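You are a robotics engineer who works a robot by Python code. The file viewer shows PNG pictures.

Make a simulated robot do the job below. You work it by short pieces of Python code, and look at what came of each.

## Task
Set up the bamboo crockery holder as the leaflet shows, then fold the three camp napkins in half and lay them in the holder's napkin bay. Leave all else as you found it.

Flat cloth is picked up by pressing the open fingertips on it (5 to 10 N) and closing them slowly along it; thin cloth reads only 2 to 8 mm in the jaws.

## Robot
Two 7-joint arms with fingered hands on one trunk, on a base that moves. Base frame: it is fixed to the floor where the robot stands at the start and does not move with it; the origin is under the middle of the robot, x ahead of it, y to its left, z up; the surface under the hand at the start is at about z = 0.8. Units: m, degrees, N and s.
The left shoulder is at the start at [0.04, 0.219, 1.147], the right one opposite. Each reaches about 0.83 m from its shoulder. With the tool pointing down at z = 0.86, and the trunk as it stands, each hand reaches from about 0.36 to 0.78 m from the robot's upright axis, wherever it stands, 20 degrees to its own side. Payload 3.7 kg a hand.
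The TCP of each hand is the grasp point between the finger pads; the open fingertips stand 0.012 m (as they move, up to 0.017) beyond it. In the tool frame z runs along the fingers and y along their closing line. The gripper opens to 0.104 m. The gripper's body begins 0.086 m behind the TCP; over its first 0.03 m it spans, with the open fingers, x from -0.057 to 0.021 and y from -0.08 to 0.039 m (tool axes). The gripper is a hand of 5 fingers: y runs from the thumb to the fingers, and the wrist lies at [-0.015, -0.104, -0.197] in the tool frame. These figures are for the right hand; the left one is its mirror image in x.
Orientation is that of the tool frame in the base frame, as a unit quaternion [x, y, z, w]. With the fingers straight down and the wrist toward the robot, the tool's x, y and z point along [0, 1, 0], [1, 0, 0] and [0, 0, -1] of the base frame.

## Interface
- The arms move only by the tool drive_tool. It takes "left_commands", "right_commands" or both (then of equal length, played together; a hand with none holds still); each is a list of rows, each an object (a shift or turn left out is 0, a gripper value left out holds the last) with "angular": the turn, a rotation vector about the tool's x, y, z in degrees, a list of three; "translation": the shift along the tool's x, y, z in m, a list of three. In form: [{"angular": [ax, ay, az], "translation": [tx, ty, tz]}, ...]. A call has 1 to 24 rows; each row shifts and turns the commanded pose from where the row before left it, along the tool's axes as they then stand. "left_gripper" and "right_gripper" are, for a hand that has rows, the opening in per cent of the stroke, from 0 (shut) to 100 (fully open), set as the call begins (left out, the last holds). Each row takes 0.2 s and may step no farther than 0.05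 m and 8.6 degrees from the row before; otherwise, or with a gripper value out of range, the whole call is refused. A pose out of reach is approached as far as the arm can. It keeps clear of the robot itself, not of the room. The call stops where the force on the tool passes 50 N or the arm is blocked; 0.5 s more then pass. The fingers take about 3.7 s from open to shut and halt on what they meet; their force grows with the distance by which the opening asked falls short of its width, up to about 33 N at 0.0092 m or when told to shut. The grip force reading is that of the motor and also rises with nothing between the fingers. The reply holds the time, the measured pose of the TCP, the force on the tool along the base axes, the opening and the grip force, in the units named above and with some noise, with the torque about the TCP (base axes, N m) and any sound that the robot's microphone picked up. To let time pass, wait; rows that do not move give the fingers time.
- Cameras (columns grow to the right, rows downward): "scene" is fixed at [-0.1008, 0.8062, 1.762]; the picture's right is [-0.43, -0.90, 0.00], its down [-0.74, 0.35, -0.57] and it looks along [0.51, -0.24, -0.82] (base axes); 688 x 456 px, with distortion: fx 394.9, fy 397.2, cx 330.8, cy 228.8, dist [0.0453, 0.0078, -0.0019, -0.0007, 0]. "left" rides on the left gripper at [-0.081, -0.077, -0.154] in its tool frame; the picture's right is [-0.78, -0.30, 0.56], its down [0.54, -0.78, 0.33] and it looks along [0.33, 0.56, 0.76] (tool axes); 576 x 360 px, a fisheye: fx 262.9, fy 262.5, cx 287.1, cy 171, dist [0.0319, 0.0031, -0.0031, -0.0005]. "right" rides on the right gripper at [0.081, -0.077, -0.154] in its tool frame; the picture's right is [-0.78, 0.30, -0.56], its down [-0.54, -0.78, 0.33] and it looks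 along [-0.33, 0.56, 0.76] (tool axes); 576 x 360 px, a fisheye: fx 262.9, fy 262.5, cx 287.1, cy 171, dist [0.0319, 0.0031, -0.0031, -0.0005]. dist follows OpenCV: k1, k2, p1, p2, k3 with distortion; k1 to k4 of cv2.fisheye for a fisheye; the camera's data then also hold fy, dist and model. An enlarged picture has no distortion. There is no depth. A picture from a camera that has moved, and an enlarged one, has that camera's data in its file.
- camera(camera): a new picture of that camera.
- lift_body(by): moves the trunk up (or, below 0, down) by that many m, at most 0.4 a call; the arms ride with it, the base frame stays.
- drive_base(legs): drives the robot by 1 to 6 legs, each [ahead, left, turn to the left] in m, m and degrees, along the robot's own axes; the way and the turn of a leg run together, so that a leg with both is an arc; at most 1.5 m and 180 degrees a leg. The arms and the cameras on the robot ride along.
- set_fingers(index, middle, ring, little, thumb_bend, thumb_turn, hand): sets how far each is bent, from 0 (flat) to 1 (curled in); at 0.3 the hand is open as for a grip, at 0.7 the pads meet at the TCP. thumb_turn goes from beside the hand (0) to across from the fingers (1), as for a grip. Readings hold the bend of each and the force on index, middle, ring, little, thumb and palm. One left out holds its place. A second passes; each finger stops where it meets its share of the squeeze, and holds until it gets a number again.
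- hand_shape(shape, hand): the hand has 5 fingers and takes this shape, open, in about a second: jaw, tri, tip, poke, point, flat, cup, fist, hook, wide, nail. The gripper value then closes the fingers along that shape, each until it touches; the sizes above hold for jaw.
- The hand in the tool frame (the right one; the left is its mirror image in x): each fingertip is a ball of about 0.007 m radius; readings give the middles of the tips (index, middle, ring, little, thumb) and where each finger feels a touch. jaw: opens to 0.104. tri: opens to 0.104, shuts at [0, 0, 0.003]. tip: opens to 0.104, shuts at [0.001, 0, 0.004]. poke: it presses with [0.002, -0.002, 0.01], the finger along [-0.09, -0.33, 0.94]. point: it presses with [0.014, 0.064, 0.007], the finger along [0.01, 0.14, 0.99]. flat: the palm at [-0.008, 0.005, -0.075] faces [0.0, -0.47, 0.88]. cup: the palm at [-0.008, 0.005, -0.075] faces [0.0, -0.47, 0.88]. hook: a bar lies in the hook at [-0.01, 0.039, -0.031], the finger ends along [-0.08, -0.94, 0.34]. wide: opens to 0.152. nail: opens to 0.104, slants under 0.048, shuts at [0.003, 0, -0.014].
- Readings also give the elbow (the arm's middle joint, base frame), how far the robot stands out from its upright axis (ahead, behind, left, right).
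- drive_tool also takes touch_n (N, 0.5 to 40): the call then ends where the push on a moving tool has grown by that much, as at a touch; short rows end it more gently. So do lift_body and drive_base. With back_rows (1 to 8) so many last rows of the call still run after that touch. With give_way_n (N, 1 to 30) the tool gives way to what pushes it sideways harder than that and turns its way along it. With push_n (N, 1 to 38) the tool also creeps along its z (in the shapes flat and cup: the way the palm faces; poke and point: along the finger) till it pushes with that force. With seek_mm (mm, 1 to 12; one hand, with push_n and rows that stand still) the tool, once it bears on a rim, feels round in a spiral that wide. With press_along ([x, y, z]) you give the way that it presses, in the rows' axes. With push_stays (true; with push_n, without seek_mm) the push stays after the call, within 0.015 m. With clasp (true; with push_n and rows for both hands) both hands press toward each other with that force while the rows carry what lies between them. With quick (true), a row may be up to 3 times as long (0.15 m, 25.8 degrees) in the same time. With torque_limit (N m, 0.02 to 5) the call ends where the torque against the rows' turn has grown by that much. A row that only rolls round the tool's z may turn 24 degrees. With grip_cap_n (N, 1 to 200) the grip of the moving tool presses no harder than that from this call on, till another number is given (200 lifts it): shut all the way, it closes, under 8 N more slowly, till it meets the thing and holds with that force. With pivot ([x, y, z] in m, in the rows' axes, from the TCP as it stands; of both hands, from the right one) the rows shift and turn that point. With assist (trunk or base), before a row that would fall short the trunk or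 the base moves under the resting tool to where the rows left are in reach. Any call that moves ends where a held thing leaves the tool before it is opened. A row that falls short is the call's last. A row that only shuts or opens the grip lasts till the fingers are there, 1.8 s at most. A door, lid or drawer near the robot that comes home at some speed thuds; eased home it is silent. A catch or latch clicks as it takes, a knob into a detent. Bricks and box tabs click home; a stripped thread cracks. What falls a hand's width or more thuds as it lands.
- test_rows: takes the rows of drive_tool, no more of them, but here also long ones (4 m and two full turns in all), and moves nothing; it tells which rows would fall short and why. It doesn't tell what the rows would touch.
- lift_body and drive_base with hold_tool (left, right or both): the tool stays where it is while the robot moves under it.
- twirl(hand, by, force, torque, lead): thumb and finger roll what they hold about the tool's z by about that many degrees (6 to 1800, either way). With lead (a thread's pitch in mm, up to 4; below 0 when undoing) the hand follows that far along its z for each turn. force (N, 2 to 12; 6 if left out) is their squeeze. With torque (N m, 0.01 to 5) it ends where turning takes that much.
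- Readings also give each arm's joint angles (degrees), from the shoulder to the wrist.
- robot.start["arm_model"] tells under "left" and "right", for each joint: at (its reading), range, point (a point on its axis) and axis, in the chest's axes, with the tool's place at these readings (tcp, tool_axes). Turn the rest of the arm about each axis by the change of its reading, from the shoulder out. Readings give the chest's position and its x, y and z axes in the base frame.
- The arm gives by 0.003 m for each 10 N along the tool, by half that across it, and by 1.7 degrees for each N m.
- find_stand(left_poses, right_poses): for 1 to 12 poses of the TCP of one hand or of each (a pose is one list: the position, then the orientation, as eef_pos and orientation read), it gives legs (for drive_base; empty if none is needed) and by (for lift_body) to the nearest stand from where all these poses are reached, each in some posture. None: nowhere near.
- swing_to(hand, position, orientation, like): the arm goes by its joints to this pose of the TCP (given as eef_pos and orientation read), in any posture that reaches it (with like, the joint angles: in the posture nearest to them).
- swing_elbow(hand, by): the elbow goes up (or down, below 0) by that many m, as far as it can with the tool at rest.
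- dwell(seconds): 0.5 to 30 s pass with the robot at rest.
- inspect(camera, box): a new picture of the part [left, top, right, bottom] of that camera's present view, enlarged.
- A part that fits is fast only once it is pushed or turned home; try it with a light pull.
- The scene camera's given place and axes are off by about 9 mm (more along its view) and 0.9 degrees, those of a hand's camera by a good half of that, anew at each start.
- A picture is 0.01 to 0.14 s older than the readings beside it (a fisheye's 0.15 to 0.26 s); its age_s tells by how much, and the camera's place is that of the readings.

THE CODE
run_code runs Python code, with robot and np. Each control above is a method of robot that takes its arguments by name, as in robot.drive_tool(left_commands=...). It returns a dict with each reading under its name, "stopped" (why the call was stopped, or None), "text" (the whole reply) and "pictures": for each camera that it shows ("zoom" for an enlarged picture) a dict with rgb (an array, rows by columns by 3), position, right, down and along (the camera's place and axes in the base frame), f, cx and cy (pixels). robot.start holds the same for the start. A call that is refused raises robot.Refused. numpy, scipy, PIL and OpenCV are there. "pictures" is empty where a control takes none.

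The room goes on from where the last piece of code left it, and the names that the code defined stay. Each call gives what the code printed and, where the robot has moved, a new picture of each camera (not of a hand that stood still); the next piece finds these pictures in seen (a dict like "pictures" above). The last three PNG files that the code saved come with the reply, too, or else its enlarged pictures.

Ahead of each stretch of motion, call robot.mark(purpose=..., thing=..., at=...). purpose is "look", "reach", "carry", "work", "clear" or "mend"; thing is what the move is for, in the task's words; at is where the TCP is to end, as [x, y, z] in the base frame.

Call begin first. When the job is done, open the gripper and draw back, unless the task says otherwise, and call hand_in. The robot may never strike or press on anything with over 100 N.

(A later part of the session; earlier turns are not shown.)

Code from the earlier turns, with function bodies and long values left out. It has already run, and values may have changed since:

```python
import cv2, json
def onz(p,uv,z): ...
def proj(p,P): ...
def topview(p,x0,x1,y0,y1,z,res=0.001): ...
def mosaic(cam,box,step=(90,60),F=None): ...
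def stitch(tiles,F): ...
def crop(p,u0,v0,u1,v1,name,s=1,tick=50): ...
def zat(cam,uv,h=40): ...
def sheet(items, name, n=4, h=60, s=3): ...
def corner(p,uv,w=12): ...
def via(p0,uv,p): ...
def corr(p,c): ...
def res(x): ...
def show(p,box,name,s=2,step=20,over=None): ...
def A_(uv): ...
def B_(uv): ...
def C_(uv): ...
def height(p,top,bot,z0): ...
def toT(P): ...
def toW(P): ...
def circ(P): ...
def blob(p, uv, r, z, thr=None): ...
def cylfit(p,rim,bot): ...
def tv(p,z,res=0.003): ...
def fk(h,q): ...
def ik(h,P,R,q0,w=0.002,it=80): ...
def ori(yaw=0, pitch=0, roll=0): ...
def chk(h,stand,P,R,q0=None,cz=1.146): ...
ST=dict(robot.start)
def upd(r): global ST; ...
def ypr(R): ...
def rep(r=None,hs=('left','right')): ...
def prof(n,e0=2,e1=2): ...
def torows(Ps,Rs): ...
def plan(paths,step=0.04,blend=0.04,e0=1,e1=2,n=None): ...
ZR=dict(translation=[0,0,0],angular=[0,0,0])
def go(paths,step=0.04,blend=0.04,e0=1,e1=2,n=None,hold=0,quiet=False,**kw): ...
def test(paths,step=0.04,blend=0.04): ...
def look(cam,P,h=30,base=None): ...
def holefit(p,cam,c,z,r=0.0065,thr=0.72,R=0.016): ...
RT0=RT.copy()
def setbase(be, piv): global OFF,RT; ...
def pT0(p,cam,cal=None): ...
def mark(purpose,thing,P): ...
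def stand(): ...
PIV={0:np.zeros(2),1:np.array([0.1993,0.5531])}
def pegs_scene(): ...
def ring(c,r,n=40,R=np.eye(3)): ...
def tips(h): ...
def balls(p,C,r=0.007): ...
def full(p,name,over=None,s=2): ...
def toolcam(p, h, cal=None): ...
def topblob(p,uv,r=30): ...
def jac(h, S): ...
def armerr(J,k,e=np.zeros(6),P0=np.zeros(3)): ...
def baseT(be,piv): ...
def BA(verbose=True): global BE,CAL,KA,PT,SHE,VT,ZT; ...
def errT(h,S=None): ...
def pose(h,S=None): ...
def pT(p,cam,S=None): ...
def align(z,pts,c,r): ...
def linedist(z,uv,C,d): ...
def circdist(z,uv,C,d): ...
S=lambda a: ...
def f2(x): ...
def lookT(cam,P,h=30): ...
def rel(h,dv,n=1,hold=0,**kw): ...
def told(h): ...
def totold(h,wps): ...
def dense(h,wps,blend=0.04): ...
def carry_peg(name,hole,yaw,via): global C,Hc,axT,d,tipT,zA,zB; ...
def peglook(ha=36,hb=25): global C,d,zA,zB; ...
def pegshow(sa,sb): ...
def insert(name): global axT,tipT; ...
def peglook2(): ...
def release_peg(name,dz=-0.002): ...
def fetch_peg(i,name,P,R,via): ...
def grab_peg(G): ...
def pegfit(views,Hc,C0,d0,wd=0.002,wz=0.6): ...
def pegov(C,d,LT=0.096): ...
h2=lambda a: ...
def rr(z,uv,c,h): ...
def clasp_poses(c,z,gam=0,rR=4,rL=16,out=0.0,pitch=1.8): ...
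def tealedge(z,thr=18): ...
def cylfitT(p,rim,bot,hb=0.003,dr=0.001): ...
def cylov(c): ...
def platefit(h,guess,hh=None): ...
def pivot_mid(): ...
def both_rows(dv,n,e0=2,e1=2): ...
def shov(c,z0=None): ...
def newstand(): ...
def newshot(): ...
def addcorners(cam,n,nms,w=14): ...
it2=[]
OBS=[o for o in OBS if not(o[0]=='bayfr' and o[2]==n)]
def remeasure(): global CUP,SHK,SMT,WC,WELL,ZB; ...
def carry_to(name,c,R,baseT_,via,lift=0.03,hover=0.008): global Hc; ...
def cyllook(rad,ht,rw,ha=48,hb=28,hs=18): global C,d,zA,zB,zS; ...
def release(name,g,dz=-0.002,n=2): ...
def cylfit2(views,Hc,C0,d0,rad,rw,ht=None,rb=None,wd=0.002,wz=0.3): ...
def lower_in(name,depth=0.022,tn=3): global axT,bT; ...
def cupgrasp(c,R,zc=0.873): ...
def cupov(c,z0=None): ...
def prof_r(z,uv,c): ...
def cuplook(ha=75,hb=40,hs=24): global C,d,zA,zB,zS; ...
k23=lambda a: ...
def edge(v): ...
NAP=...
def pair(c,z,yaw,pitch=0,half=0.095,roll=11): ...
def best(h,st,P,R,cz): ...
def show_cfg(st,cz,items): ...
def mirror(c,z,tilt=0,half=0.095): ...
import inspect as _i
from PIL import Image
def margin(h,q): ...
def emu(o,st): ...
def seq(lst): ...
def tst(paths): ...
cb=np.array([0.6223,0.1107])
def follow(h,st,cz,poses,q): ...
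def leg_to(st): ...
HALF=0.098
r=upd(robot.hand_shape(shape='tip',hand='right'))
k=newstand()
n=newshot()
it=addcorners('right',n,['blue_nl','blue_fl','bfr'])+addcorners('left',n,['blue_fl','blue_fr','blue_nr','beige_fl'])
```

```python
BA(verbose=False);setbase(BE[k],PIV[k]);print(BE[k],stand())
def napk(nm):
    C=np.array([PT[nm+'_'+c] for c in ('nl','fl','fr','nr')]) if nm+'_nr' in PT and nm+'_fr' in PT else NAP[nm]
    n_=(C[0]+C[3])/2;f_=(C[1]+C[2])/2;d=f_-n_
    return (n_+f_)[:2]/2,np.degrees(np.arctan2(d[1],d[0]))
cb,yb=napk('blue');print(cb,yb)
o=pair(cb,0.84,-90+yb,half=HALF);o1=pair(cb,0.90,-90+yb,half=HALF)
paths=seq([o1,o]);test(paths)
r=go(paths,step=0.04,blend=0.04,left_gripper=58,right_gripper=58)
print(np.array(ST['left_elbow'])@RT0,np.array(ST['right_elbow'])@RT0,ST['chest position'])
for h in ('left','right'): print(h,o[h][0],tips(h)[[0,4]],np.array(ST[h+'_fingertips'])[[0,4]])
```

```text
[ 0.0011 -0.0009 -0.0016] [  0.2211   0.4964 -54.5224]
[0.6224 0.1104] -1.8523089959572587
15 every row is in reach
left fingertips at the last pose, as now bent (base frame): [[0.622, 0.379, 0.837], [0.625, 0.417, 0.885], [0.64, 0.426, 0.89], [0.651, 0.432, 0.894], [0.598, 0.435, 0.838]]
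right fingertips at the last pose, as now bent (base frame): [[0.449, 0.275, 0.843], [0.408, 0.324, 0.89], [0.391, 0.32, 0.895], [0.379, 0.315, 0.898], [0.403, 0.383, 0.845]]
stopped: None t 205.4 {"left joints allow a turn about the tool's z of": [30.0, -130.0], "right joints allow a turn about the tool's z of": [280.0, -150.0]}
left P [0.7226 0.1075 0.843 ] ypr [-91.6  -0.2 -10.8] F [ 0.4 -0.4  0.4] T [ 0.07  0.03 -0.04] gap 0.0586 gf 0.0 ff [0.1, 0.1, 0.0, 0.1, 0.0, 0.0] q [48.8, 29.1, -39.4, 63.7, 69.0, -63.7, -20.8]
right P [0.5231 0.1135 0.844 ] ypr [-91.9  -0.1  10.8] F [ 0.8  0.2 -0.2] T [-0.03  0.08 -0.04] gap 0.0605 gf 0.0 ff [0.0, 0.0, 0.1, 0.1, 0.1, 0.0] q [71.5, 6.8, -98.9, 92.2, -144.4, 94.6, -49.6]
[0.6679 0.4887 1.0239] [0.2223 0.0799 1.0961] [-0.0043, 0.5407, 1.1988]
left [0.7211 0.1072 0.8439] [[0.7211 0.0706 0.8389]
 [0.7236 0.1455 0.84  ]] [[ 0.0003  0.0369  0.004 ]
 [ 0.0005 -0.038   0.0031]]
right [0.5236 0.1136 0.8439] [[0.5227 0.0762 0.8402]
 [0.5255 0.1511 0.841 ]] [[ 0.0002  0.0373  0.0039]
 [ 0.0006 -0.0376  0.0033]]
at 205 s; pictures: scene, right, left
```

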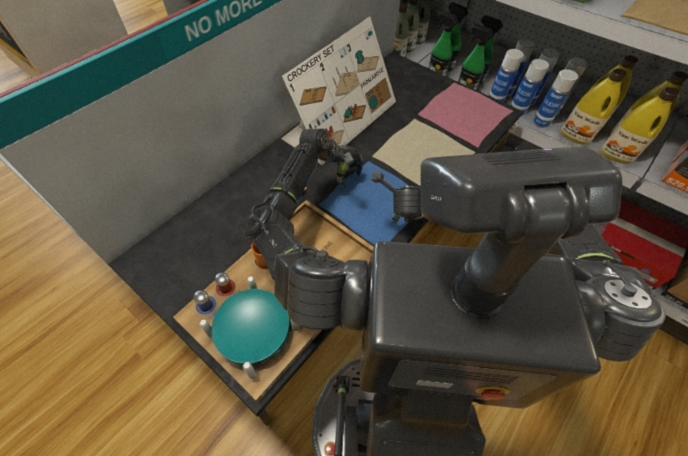

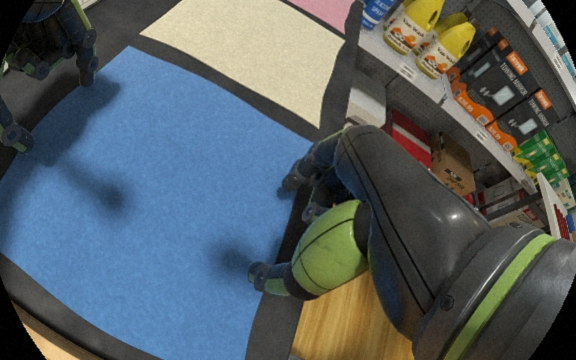

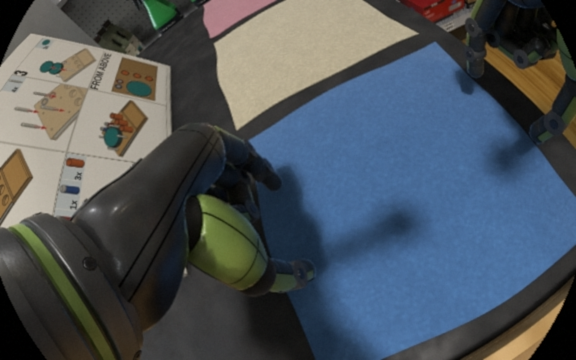

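```python
def tv(cams=('left','right'),a0=0.44,a1=0.82,b0=-0.06,b1=0.28,z=0.802,pts=(),name='/tmp/tv.png',res=0.0006,polys=()):
    ims=[]
    for cam in cams:
        p=pT(robot.camera(camera=cam)['pictures'][cam],cam);im=topview(p,a0,a1,b0,b1,z,res).copy()
        f=lambda P:(int(round((b1-P[1])/res)),int(round((a1-P[0])/res)))
        for P in pts: cv2.drawMarker(im,f(P),(255,0,0),cv2.MARKER_CROSS,9,1)
        for Q in polys: cv2.polylines(im,[np.array([f(P) for P in Q],np.int32)],True,(255,255,0),1)
        for b in np.arange(np.ceil(b0/.05)*.05,b1,.05): cv2.putText(im,'%.2f'%b,(f((a1,b))[0]-12,12),0,0.35,(255,255,0),1);cv2.line(im,(f((a1,b))[0],14),(f((a1,b))[0],22),(255,255,0),1)
        for a in np.arange(np.ceil(a0/.05)*.05,a1,.05): cv2.putText(im,'%.2f'%a,(10,f((a,b1))[1]+4),0,0.35,(255,255,0),1);cv2.line(im,(0,f((a,b1))[1]),(8,f((a,b1))[1]),(255,255,0),1)
        ims.append(im)
    Image.fromarray(np.hstack(ims)).save(name)
pts=[PT['blue_'+c] for c in ('nl','fl','fr','nr')]+[t+(0.809-t[2])*pose(h)[1][:,2]/pose(h)[1][2,2]*0 for h in ('left','right') for t in tips(h)[[0,4]]]
tv(pts=pts)
for cam,nms in (('left',['blue_nr']),('right',['blue_fr'])):
    for k_ in nms:
        z=lookT(cam,PT[k_],25);uv=corner(z,corner(z,proj(z,PT[k_])[0],25),7);print(cam,k_,(onz(z,uv,PT[k_][2])-PT[k_]).round(4))
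tv(pts=pts)
```

```text
left blue_nr [[-0.0008 -0.0034  0.    ]]
right blue_fr [[-0.0037  0.0022  0.    ]]
at 205 s; pictures: tv.png
```

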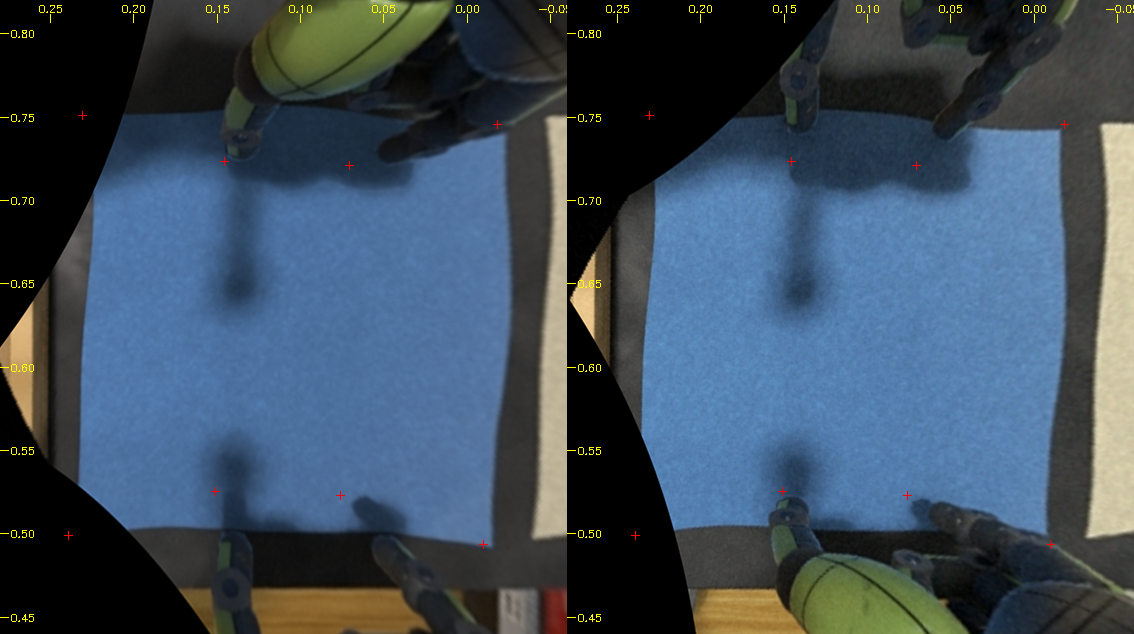

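```python
n=newshot()
it=addcorners('left',n,['blue_nr','beige_nl','beige_nr','beige_fr'],w=18)+addcorners('right',n,['blue_fr','beige_fl','beige_fr','beige_nr'],w=18)
for k_,z,uv in it: print(k_,(onz(z,uv,PT[k_][2])-PT[k_]).round(4))
it2=[]
for cam in ('left','right'):
    for h in ('left','right'):
        for f in (0,4):
            C=tips(h)[f];z=lookT(cam,C,30);it2.append(('%s cam %s %d'%(cam,h,f),z,proj(z,C)[0]))
sheet(it,'/tmp/s.png',n=4,h=70,s=2);sheet(it2,'/tmp/s2.png',n=4,h=150,s=1)
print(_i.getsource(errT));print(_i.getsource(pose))
```

```text
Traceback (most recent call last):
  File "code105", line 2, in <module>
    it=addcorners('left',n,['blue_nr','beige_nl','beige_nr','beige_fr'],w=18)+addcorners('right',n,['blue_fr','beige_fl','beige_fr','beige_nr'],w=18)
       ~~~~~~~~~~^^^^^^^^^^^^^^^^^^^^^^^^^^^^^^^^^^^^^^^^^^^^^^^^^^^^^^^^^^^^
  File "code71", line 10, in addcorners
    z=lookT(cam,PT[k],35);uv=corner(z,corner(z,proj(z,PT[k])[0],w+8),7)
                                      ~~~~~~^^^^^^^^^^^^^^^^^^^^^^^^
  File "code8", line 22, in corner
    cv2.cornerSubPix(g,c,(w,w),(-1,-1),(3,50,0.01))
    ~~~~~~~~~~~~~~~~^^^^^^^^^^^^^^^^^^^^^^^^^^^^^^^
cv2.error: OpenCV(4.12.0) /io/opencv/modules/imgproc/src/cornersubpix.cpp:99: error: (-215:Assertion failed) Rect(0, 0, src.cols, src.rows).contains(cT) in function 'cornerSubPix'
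at 205 s; pictures: 479_zoom.png, 481_zoom.png, 483_zoom.png
```

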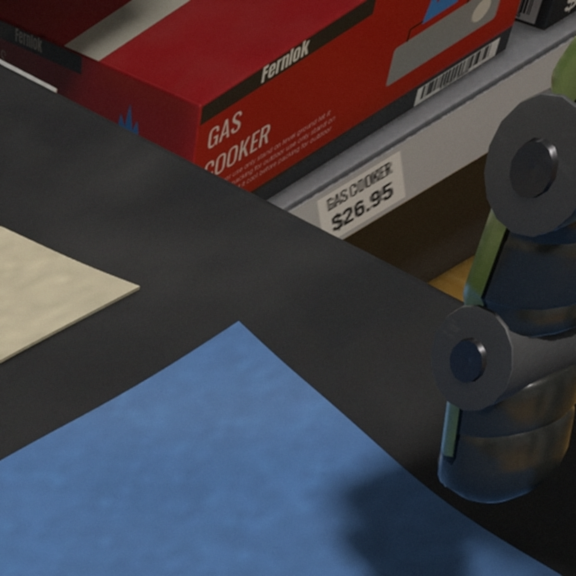

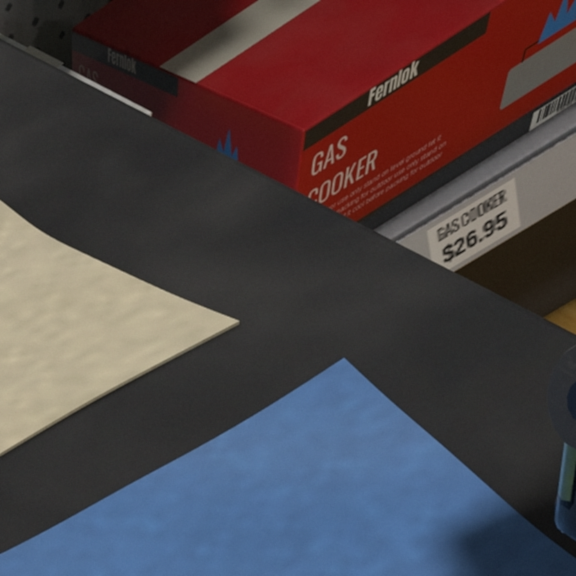

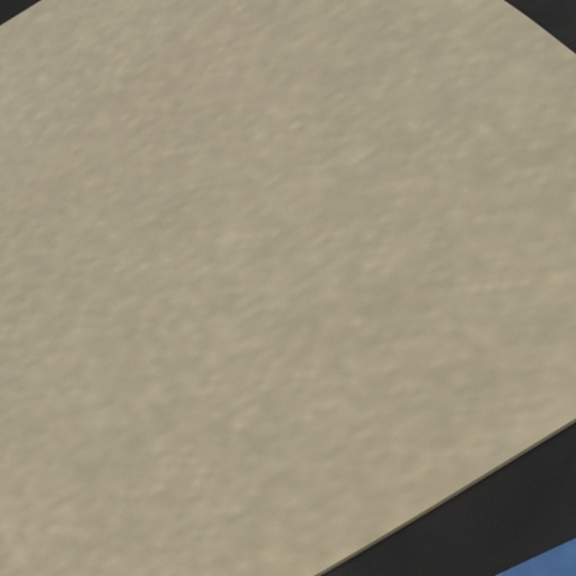

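```python
def inview(cam,P,m=12):
    p=pT(robot.camera(camera=cam)['pictures'][cam],cam);u=proj(p,P)[0];return m<u[0]<576-m and m<u[1]<360-m
for cam in ('left','right'): print(cam,[k_ for k_ in PT if k_[:2] in('bl','be','pi','le') and inview(cam,PT[k_])])
it=addcorners('left',n,['beige_fr'],w=18)+addcorners('right',n,['blue_fr','beige_fl','beige_nl'],w=18)
for k_,z,uv in it: print(k_,(onz(z,uv,PT[k_][2])-PT[k_]).round(4))
it2=[]
for cam in ('left','right'):
    for h in ('left','right'):
        for f in (0,4):
            C=tips(h)[f];z=lookT(cam,C,30);it2.append(('%s cam %s %d'%(cam,h,f),z,proj(z,C)[0]))
sheet(it,'/tmp/s.png',n=4,h=70,s=2);sheet(it2,'/tmp/s2.png',n=4,h=150,s=1)
print([(o_[0],o_[1],o_[2]) for o_ in OBS[-8:]])
```

```text
left ['beige_fl', 'beige_fr', 'beige_nl', 'blue_fr', 'blue_nr', 'leaf2', 'pink_fl']
right ['beige_fl', 'beige_nl', 'beige_nr', 'blue_fr', 'blue_nr', 'pink_nl']
beige_fr [[ 0.0002 -0.0041  0.    ]]
blue_fr [[-0.0038  0.0022  0.    ]]
beige_fl [[-0.0041  0.0025  0.    ]]
beige_nl [[-0.0014  0.0038  0.    ]]
[('blue_nr', 'left', 7), ('beige_fl', 'left', 7), ('blue_nr', 'left', 8), ('beige_nl', 'left', 8), ('beige_fr', 'left', 8), ('blue_fr', 'right', 8), ('beige_fl', 'right', 8), ('beige_nl', 'right', 8)]
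at 205 s; pictures: s.png, s2.png
```

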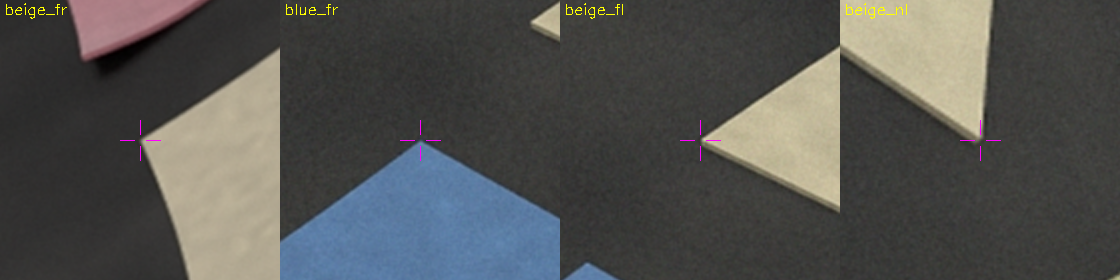

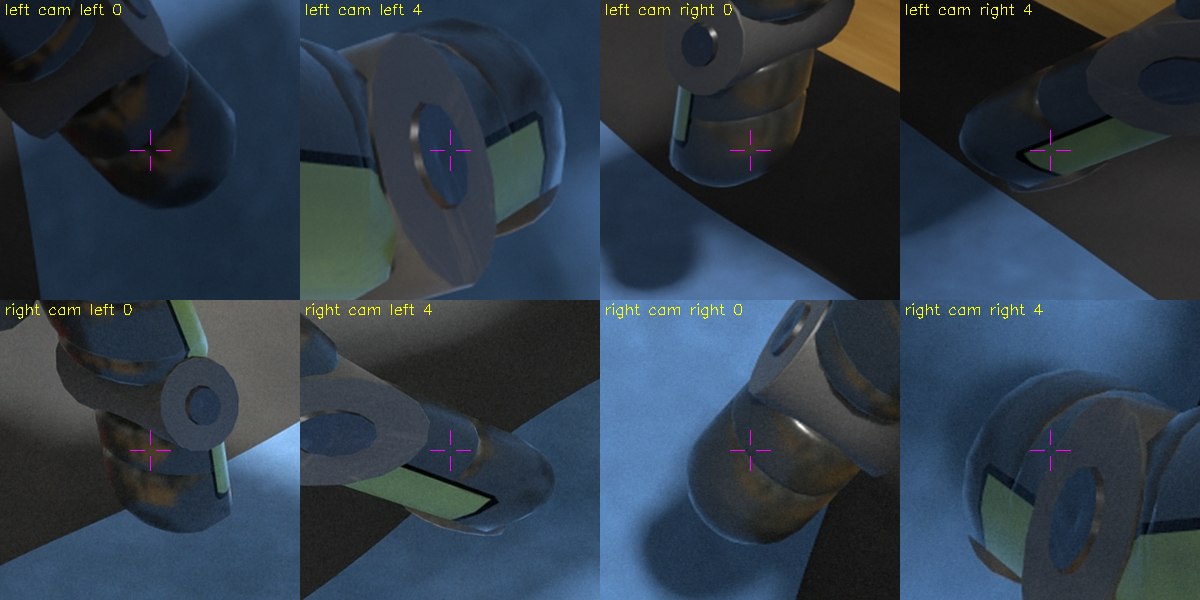

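```python
BA(verbose=False);setbase(BE[k],PIV[k]);print(BE[k],stand(),{kk:(v*1000).round(1) for kk,v in SHE.items() if kk[1]>=7})
cb,yb=napk('blue');print(cb,yb)
rep(None)
o=pair(cb,0.809,-90+yb,half=HALF)
for h in ('left','right'): print(h,o[h][0],tips(h)[[0,4]].mean(0))
pts=[PT['blue_'+c] for c in ('nl','fl','fr','nr')]+[t for h in ('left','right') for t in tips(h)[[0,4]]]
tv(pts=pts)
```

```text
[ 0.0013 -0.0008 -0.    ] [  0.2213   0.4965 -54.4317] {('left', 7): array([ 0. , -0.1,  0.1, -0.7, -0.4, -0.1]), ('left', 8): array([-0.1,  0.5, -0.1,  0.2, -0.3, -0.5]), ('right', 7): array([-0.3, -0.1,  0.2,  0.1,  0.1, -0.7]), ('right', 8): array([ 0.3, -0.4,  0.6, -0.9, -0.1,  0.8])}
[0.6227 0.1107] -1.8035935208093556
left P [0.7233 0.1094 0.8415] ypr [-91.5  -0.3 -10.8] F [ 0.4 -0.4  0.4] T [ 0.07  0.03 -0.04] gap 0.0586 gf 0.0 ff [0.1, 0.1, 0.0, 0.1, 0.0, 0.0] q [48.8, 29.1, -39.4, 63.7, 69.0, -63.7, -20.8]
right P [0.5241 0.1131 0.8438] ypr [-91.8   0.1  10.7] F [ 0.8  0.2 -0.2] T [-0.03  0.08 -0.04] gap 0.0605 gf 0.0 ff [0.0, 0.0, 0.1, 0.1, 0.1, 0.0] q [71.5, 6.8, -98.9, 92.2, -144.4, 94.6, -49.6]
left [0.7214 0.1076 0.8129] [0.723 0.11  0.838]
right [0.524  0.1138 0.8129] [0.5252 0.1132 0.8404]
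at 205 s; pictures: tv.png
```

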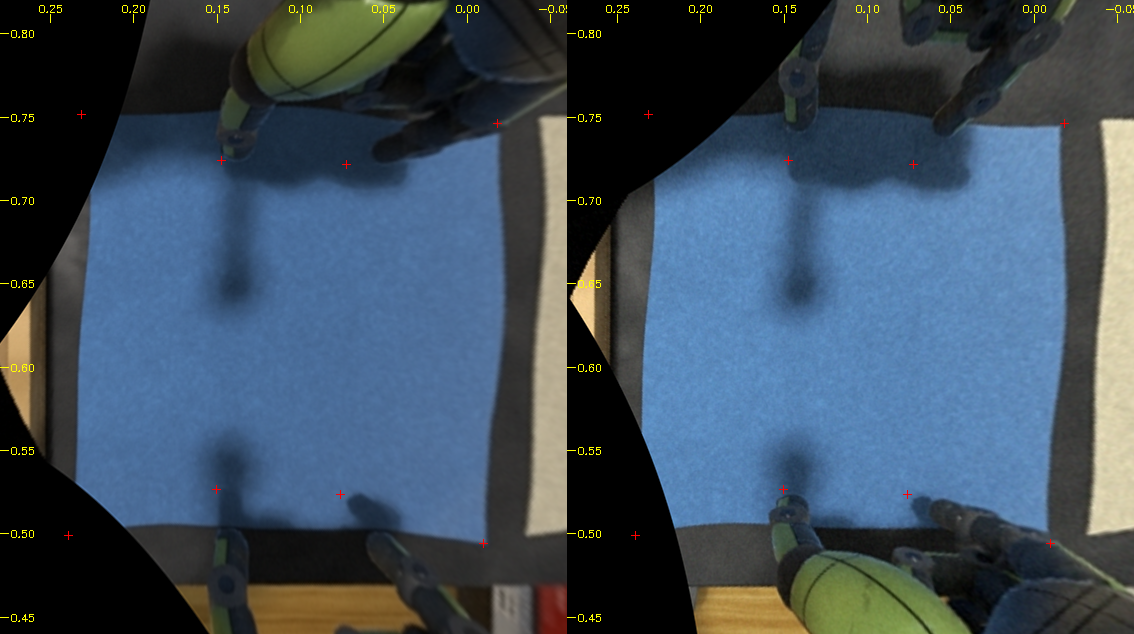

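```python
def pair2(pn,pf,z,pitch=0,roll=11):
    pn,pf=np.array(pn[:2]),np.array(pf[:2]);d=pf-pn
    return pair((pn+pf)/2,z,-90+np.degrees(np.arctan2(d[1],d[0])),pitch,half=np.linalg.norm(d)/2,roll=roll)
o=pair2((0.528,0.113),(0.727,0.1055),0.813,0.6)
mark('reach','blue napkin',o['right'][0])
r=go(seq([o]),step=0.015,e0=1,e1=1)
r=upd(robot.drive_tool(left_commands=[ZR]*7,right_commands=[ZR]*7,push_n=7));rep(r)
for h in ('left','right'): print(h,tips(h)[[0,4]],ST.get(h+'_mean force'),ST.get(h+'_touch'))
```

```text
stopped: None t 206.4 {"left joints allow a turn about the tool's z of": [30.0, -120.0], "right joints allow a turn about the tool's z of": [280.0, -150.0]}
left P [0.7269 0.1055 0.8176] ypr [-92.    0.6 -11.2] F [ 0.1 -0.4  0.3] T [ 0.05  0.01 -0.03] gap 0.0586 gf 0.0 ff [0.0, 0.1, 0.0, 0.0, 0.1, 0.0] q [48.1, 27.1, -38.8, 58.1, 70.4, -60.9, -26.4]
right P [0.5274 0.1135 0.8167] ypr [-92.2   0.9  11.3] F [ 0.8  0.2 -0.1] T [-0.03  0.09 -0.04] gap 0.0605 gf 0.0 ff [0.1, 0.1, 0.0, 0.0, 0.0, 0.1] q [69.1, 5.4, -101.2, 88.6, -147.2, 92.0, -48.0]
stopped: None t 208.3 {'left_mean force': [1.62, 0.13, 4.87], 'right_mean force': [-0.2, -0.03, 5.56], 'right_touch': [None, None, None, None, [-0.0059, -0.0415, 0.0115]], "left joints allow a turn about the tool's z of": [30.0, -120.0], "right joints allow a turn about the tool's z of": [280.0, -150.0]}
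left P [0.7269 0.1049 0.8132] ypr [-92.1   0.5 -11. ] F [ 2.2 -0.7  5.9] T [ 0.28 -0.03 -0.11] gap 0.0598 gf 0.1 ff [0.0, 0.0, 0.0, 0.0, 0.1, 0.0] q [48.2, 26.4, -38.9, 56.7, 70.3, -60.5, -27.3]
right P [0.5292 0.1127 0.8135] ypr [-92.1   0.4  11.3] F [-1.2 -0.4  8.6] T [0.33 0.14 0.03] gap 0.0638 gf 0.0 ff [0.0, 0.0, 0.1, 0.0, 9.0, 0.1] q [68.8, 5.2, -101.2, 87.4, -147.1, 91.0, -48.4]
left [[0.725  0.068  0.8095]
 [0.7282 0.1429 0.8098]] [1.62, 0.13, 4.87] [[-0.0066, 0.0307, -0.0041], None, None, None, [-0.0086, -0.0312, -0.0057]]
right [[0.5288 0.0754 0.81  ]
 [0.5307 0.1511 0.8102]] [-0.2, -0.03, 5.56] [None, None, None, None, [-0.0059, -0.0415, 0.0115]]
at 208 s; pictures: scene, right, left
```

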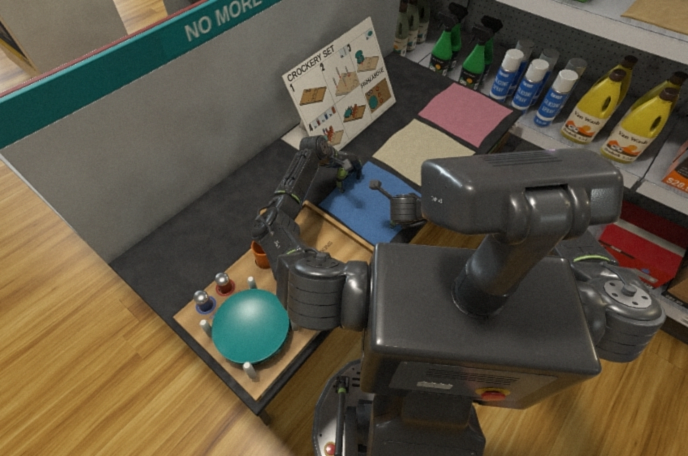

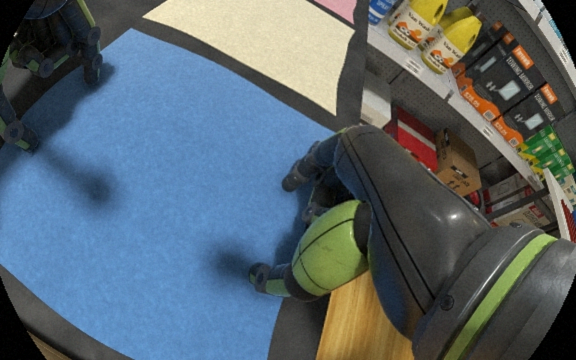

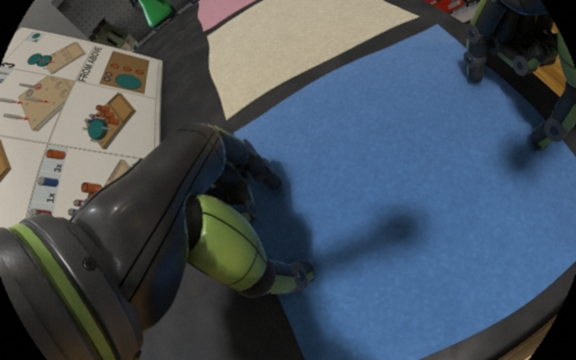

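```python
mark('work','blue napkin',pose('right')[0])
rw=[dict(translation=[0,0,0.0004],angular=[1,0,0])]*2+[ZR]*4
r=upd(robot.drive_tool(left_commands=rw,right_commands=rw,push_n=7));rep(r)
for h in ('left','right'): print(h,tips(h)[[0,4]],r.get(h+'_mean force'),r.get(h+'_touch'))
```

```text
stopped: None t 209.8 {'left_mean force': [1.33, 1.48, 6.65], 'left_touch': [[0.0063, 0.0381, 0.0113], None, None, None, None], 'right_mean force': [-1.08, 0.2, 6.94], 'right_touch': [None, None, None, None, [-0.0048, -0.0408, 0.0107]], "left joints allow a turn about the tool's z of": [20.0, -120.0], "right joints allow a turn about the tool's z of": [280.0, -150.0]}
left P [0.7263 0.1042 0.8129] ypr [-92.6  -0.6 -11. ] F [2.2 1.3 6.6] T [-0.22  0.02  0.04] gap 0.0588 gf 0.1 ff [1.7, 0.0, 0.1, 0.0, 0.0, 0.1] q [49.3, 25.7, -39.3, 55.1, 70.2, -61.5, -27.8]
right P [0.5291 0.1128 0.8127] ypr [-91.7  -0.6  11.3] F [-1.2  0.5  6.8] T [-0.25  0.13 -0.14] gap 0.0605 gf 0.1 ff [0.1, 0.0, 0.0, 0.0, 0.8, 0.1] q [68.8, 5.7, -100.8, 87.5, -146.5, 90.0, -49.0]
left [[0.7236 0.0686 0.8087]
 [0.7279 0.1422 0.8102]] [1.33, 1.48, 6.65] [[0.0063, 0.0381, 0.0113], None, None, None, None]
right [[0.529  0.0756 0.8085]
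 [0.5308 0.1505 0.8103]] [-1.08, 0.2, 6.94] [None, None, None, None, [-0.0048, -0.0408, 0.0107]]
at 210 s; pictures: scene, right
```

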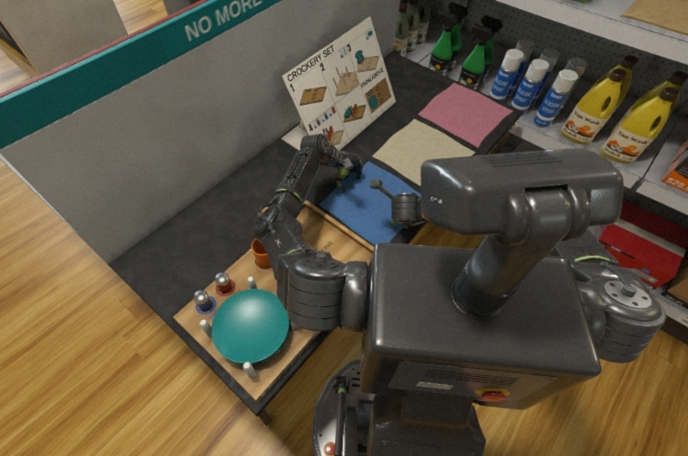

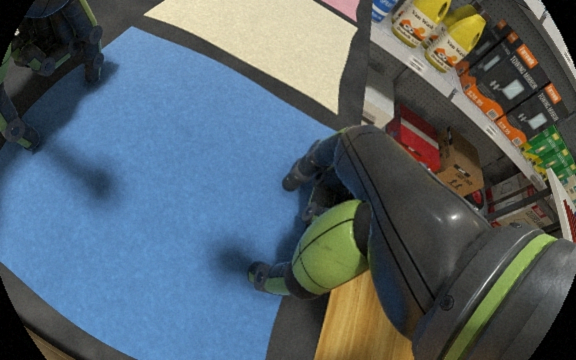

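```python
rw=[dict(translation=[0,0,0],angular=[-0.95,0,0])]+[ZR]*15
r=upd(robot.drive_tool(left_commands=rw,right_commands=rw,push_n=7,left_gripper=0,right_gripper=0,grip_cap_n=12));rep(r)
for h in ('left','right'): print(h,tips(h)[[0,4]],r.get(h+'_mean force'),r.get(h+'_touch'))
```

```text
stopped: stopped in row 10 (right hand): the held thing left the tool; the commanded pose is now the measured one t 212.2 {'left_mean force': [0.51, 0.81, 6.72], 'right_mean force': [-0.46, 0.05, 6.55], 'right_touch': [None, None, None, None, [-0.0049, -0.0166, 0.0113]], "left joints allow a turn about the tool's z of": [30.0, -120.0], "right joints allow a turn about the tool's z of": [280.0, -150.0], 'stopped in row 10 (right hand)': 'the held thing left the tool; the commanded pose is now the measured one'}
left P [0.7255 0.1041 0.8124] ypr [-92.6  -0.4 -11.3] F [-0.5 -0.2  3.5] T [ 0.06  0.03 -0.05] gap 0.017 gf 11.8 ff [0.0, 0.0, 0.0, 0.1, 0.0, 0.0] q [48.8, 26.0, -39.1, 55.9, 70.3, -61.4, -27.5]
right P [0.5299 0.1095 0.813 ] ypr [-92.    0.3  11.5] F [1.5 0.3 2. ] T [-0.04  0.12 -0.08] gap 0.0288 gf 0.0 ff [0.1, 0.0, 0.0, 0.0, 1.8, 0.0] q [68.9, 5.4, -101.2, 87.3, -147.1, 90.5, -48.5]
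left [[0.7233 0.0984 0.8119]
 [0.7236 0.1143 0.8119]] [0.51, 0.81, 6.72] None
right [[0.5293 0.0815 0.8086]
 [0.5304 0.1244 0.8106]] [-0.46, 0.05, 6.55] [None, None, None, None, [-0.0049, -0.0166, 0.0113]]
at 212 s; pictures: scene, right, left
```

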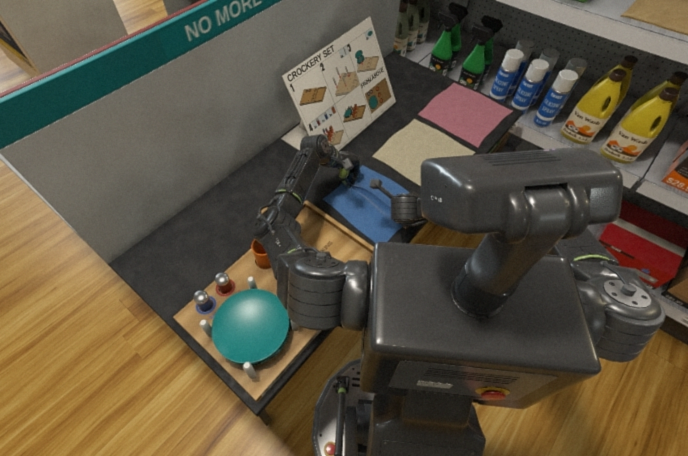

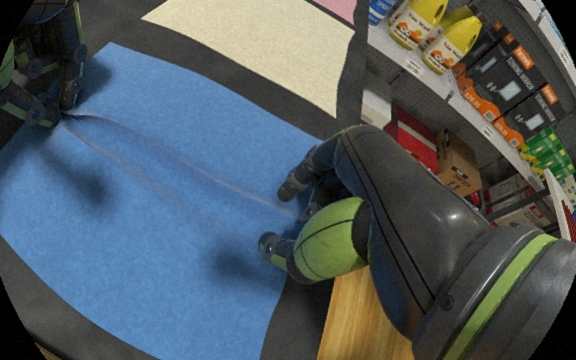

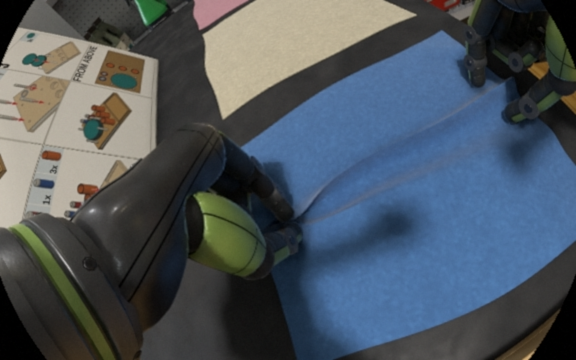

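```python
ims=[]
for cam,h in (('left','left'),('right','left'),('left','right'),('right','right')):
    z=lookT(cam,pose(h)[0],55);ims.append(cv2.resize(z['rgb'],(500,500)))
Image.fromarray(np.vstack([np.hstack(ims[:2]),np.hstack(ims[2:])])).save('/tmp/z.png')
tv(pts=[t for h in ('left','right') for t in tips(h)[[0,4]]])
print(ST['left_bend'],ST['right_bend'],ST['left_finger_gap'],ST['right_finger_gap'])
r=robot.camera(camera='right');print(r['text'][:600])
```

```text
[0.71, 1.0, 1.0, 1.0, 0.64, 1.0] [0.53, 0.93, 0.95, 0.96, 0.64, 1.0] 0.017 0.0288
taken
at 212 s; pictures: z.png, tv.png
```

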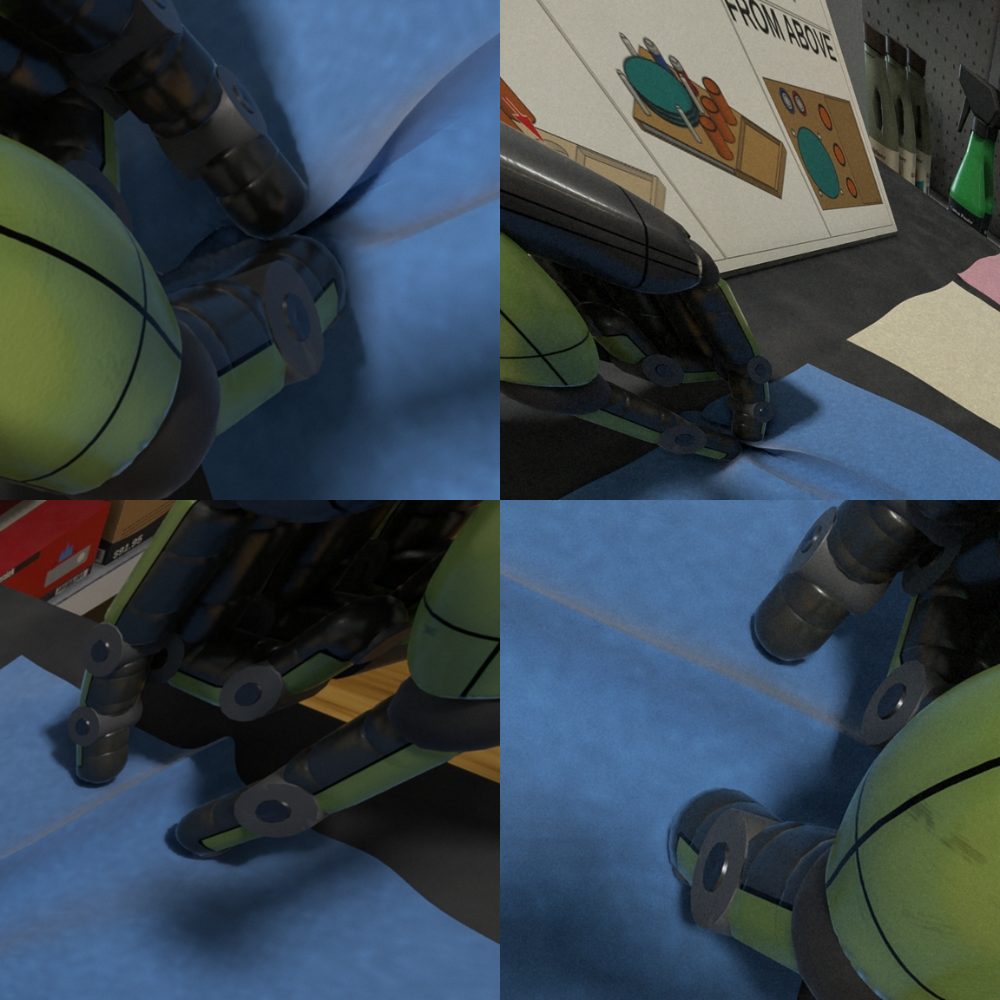

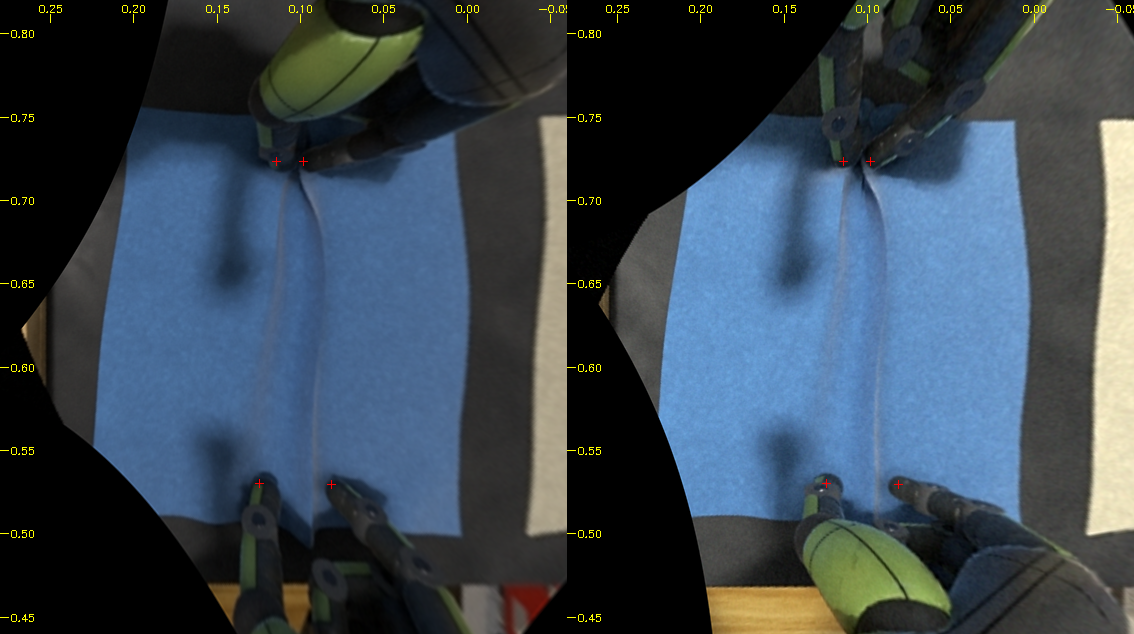

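```python
ims=[]
for cam,P,hp in (('left',pose('left')[0],28),('right',pose('left')[0],24),('scene',pose('left')[0],25),('left',pose('right')[0],30)):
    z=lookT(cam,P,hp);im=(255*(z['rgb']/255.)**0.6).astype(np.uint8);ims.append(cv2.resize(im,(560,560)))
Image.fromarray(np.vstack([np.hstack(ims[:2]),np.hstack(ims[2:])])).save('/tmp/z.png')
```

```text
at 212 s; pictures: z.png
```

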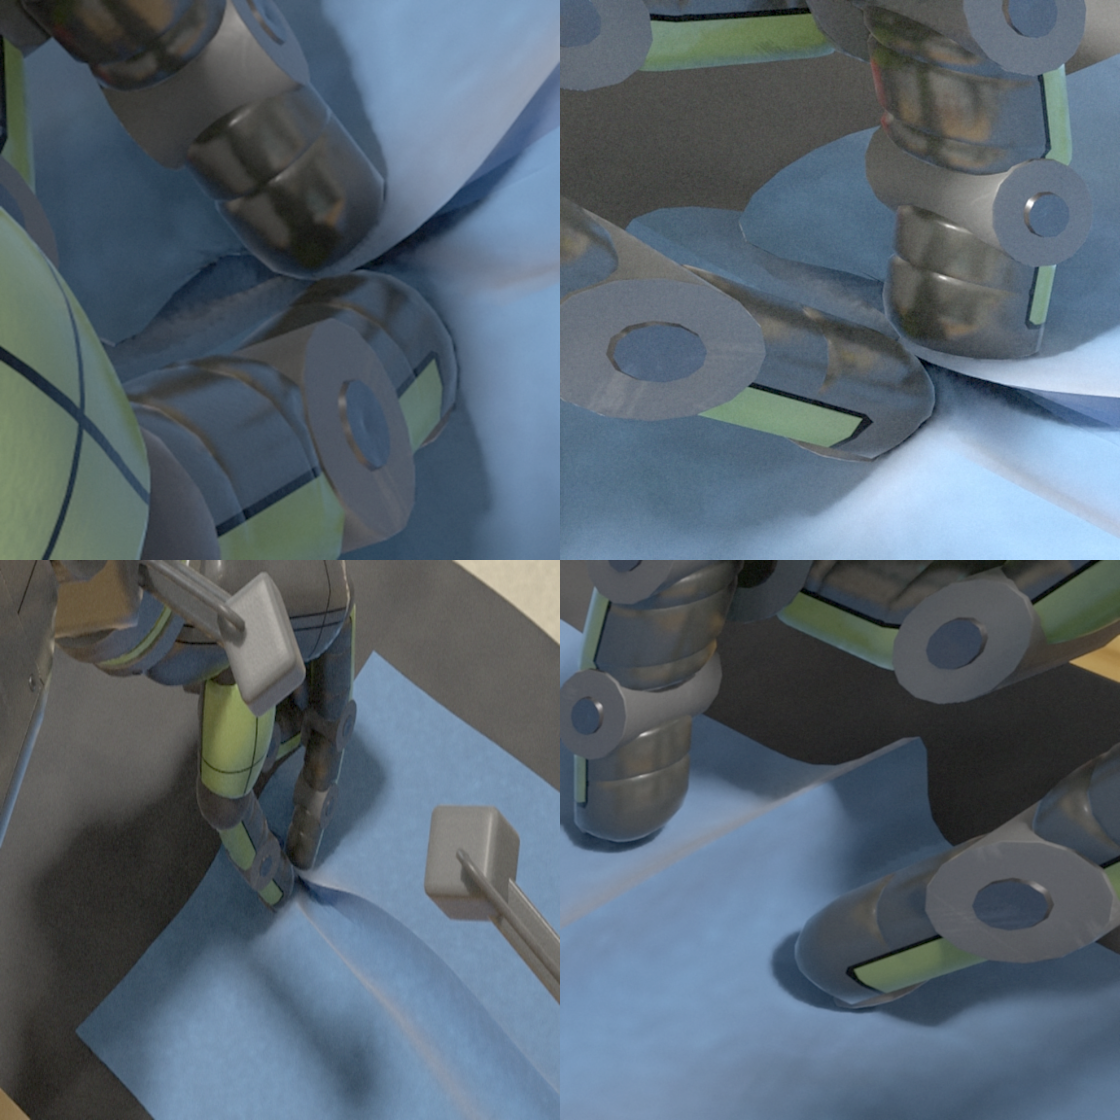

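```python
Pl,Rl=pose('left');Pr,Rr=pose('right')
o=pair2((0.531,0.1165),(0.727,0.1055),0.82,0.0)
mark('mend','blue napkin',o['right'][0])
r=go({'left':[(Pl+[0,0,0.01],Rl),(Pl+[0,0,0.02],Rl)],'right':[(Pr+[0,0,0.011],Rr),o['right']]},step=0.008,blend=0.004,e0=1,e1=1)
for h in ('left','right'): print(h,tips(h)[[0,4]],r.get(h+'_touch'),ST[h+'_bend'])
def quad(items,name='/tmp/z.png',g=0.7,sz=520):
    ims=[]
    for cam,P,hp in items:
        z=lookT(cam,P,hp);im=(255*(z['rgb']/255.)**g).astype(np.uint8);ims.append(cv2.resize(im,(sz,sz)))
    Image.fromarray(np.vstack([np.hstack(ims[i:i+2]) for i in range(0,len(ims),2)])).save(name)
quad([('left',pose('left')[0],45),('right',pose('left')[0],40),('scene',pose('left')[0],35),('left',pose('right')[0],45)])
```

```text
stopped: None t 213.7 {"left joints allow a turn about the tool's z of": [30.0, -120.0], "right joints allow a turn about the tool's z of": [280.0, -150.0]}
left P [0.7258 0.1054 0.8307] ypr [-92.6  -0.4 -11.3] F [ 0.1 -0.4  0.1] T [ 0.04  0.04 -0.03] gap 0.0084 gf 5.3 ff [0.1, 0.1, 0.0, 0.0, 0.1, 0.0] q [49.3, 27.3, -38.9, 59.2, 69.8, -63.4, -24.8]
right P [0.5312 0.1168 0.823 ] ypr [-93.   -0.2  10.9] F [ 0.7  0.1 -0.5] T [-0.06  0.07 -0.03] gap 0.0139 gf 0.1 ff [0.1, 0.0, 0.0, 0.1, 0.0, 0.1] q [69.6, 4.6, -100.2, 88.1, -145.3, 93.0, -48.1]
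left [[0.7233 0.0993 0.8277]
 [0.7252 0.1147 0.8292]] None [0.71, 1.0, 1.0, 1.0, 0.67, 1.0]
right [[0.5312 0.094  0.8193]
 [0.5319 0.1199 0.8199]] None [0.57, 0.93, 0.95, 0.96, 0.72, 1.0]
at 214 s; pictures: scene, right, left, z.png
```

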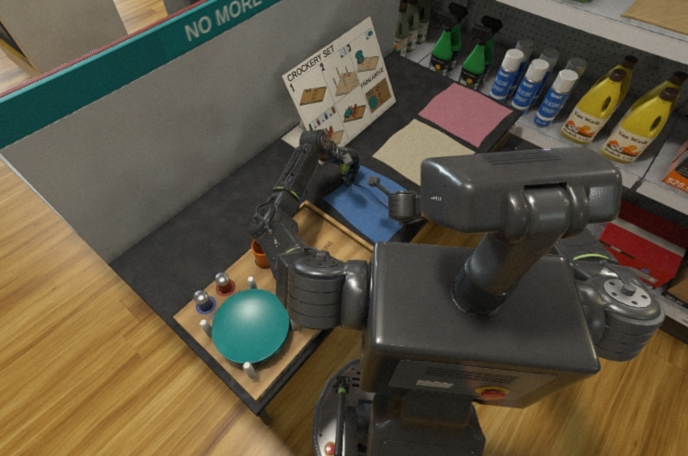

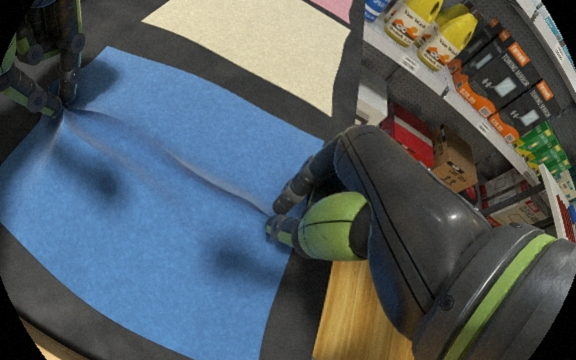

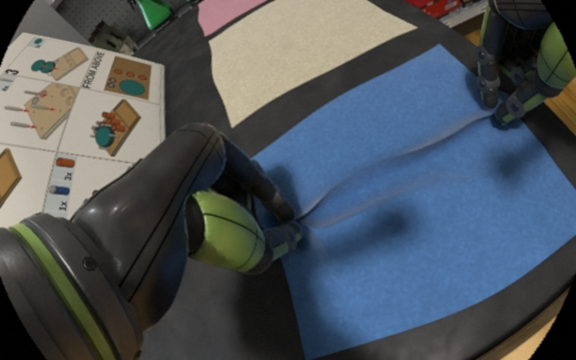

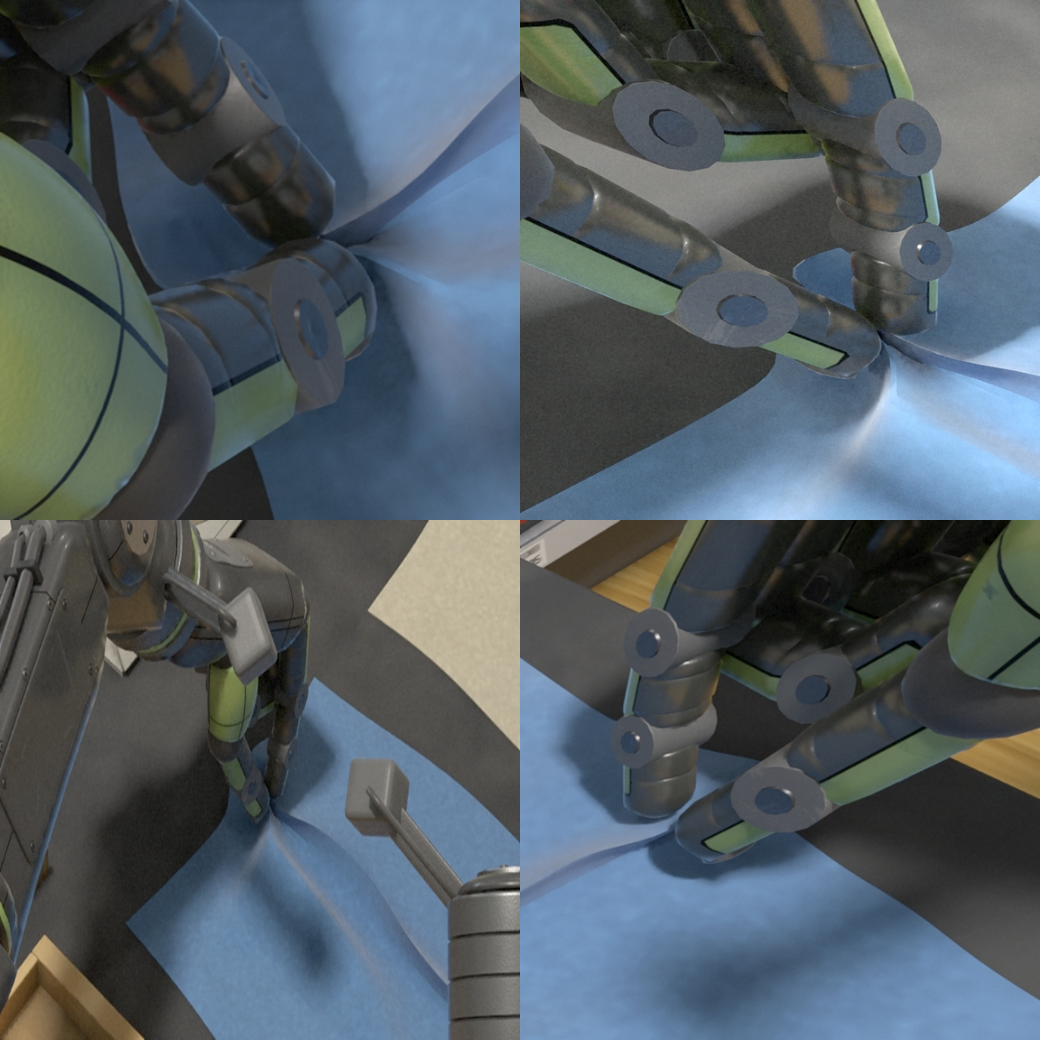

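```python
tv(pts=[t for h in ('left','right') for t in tips(h)[[0,4]]],res=0.0005)
```

```text
at 214 s; pictures: tv.png
```

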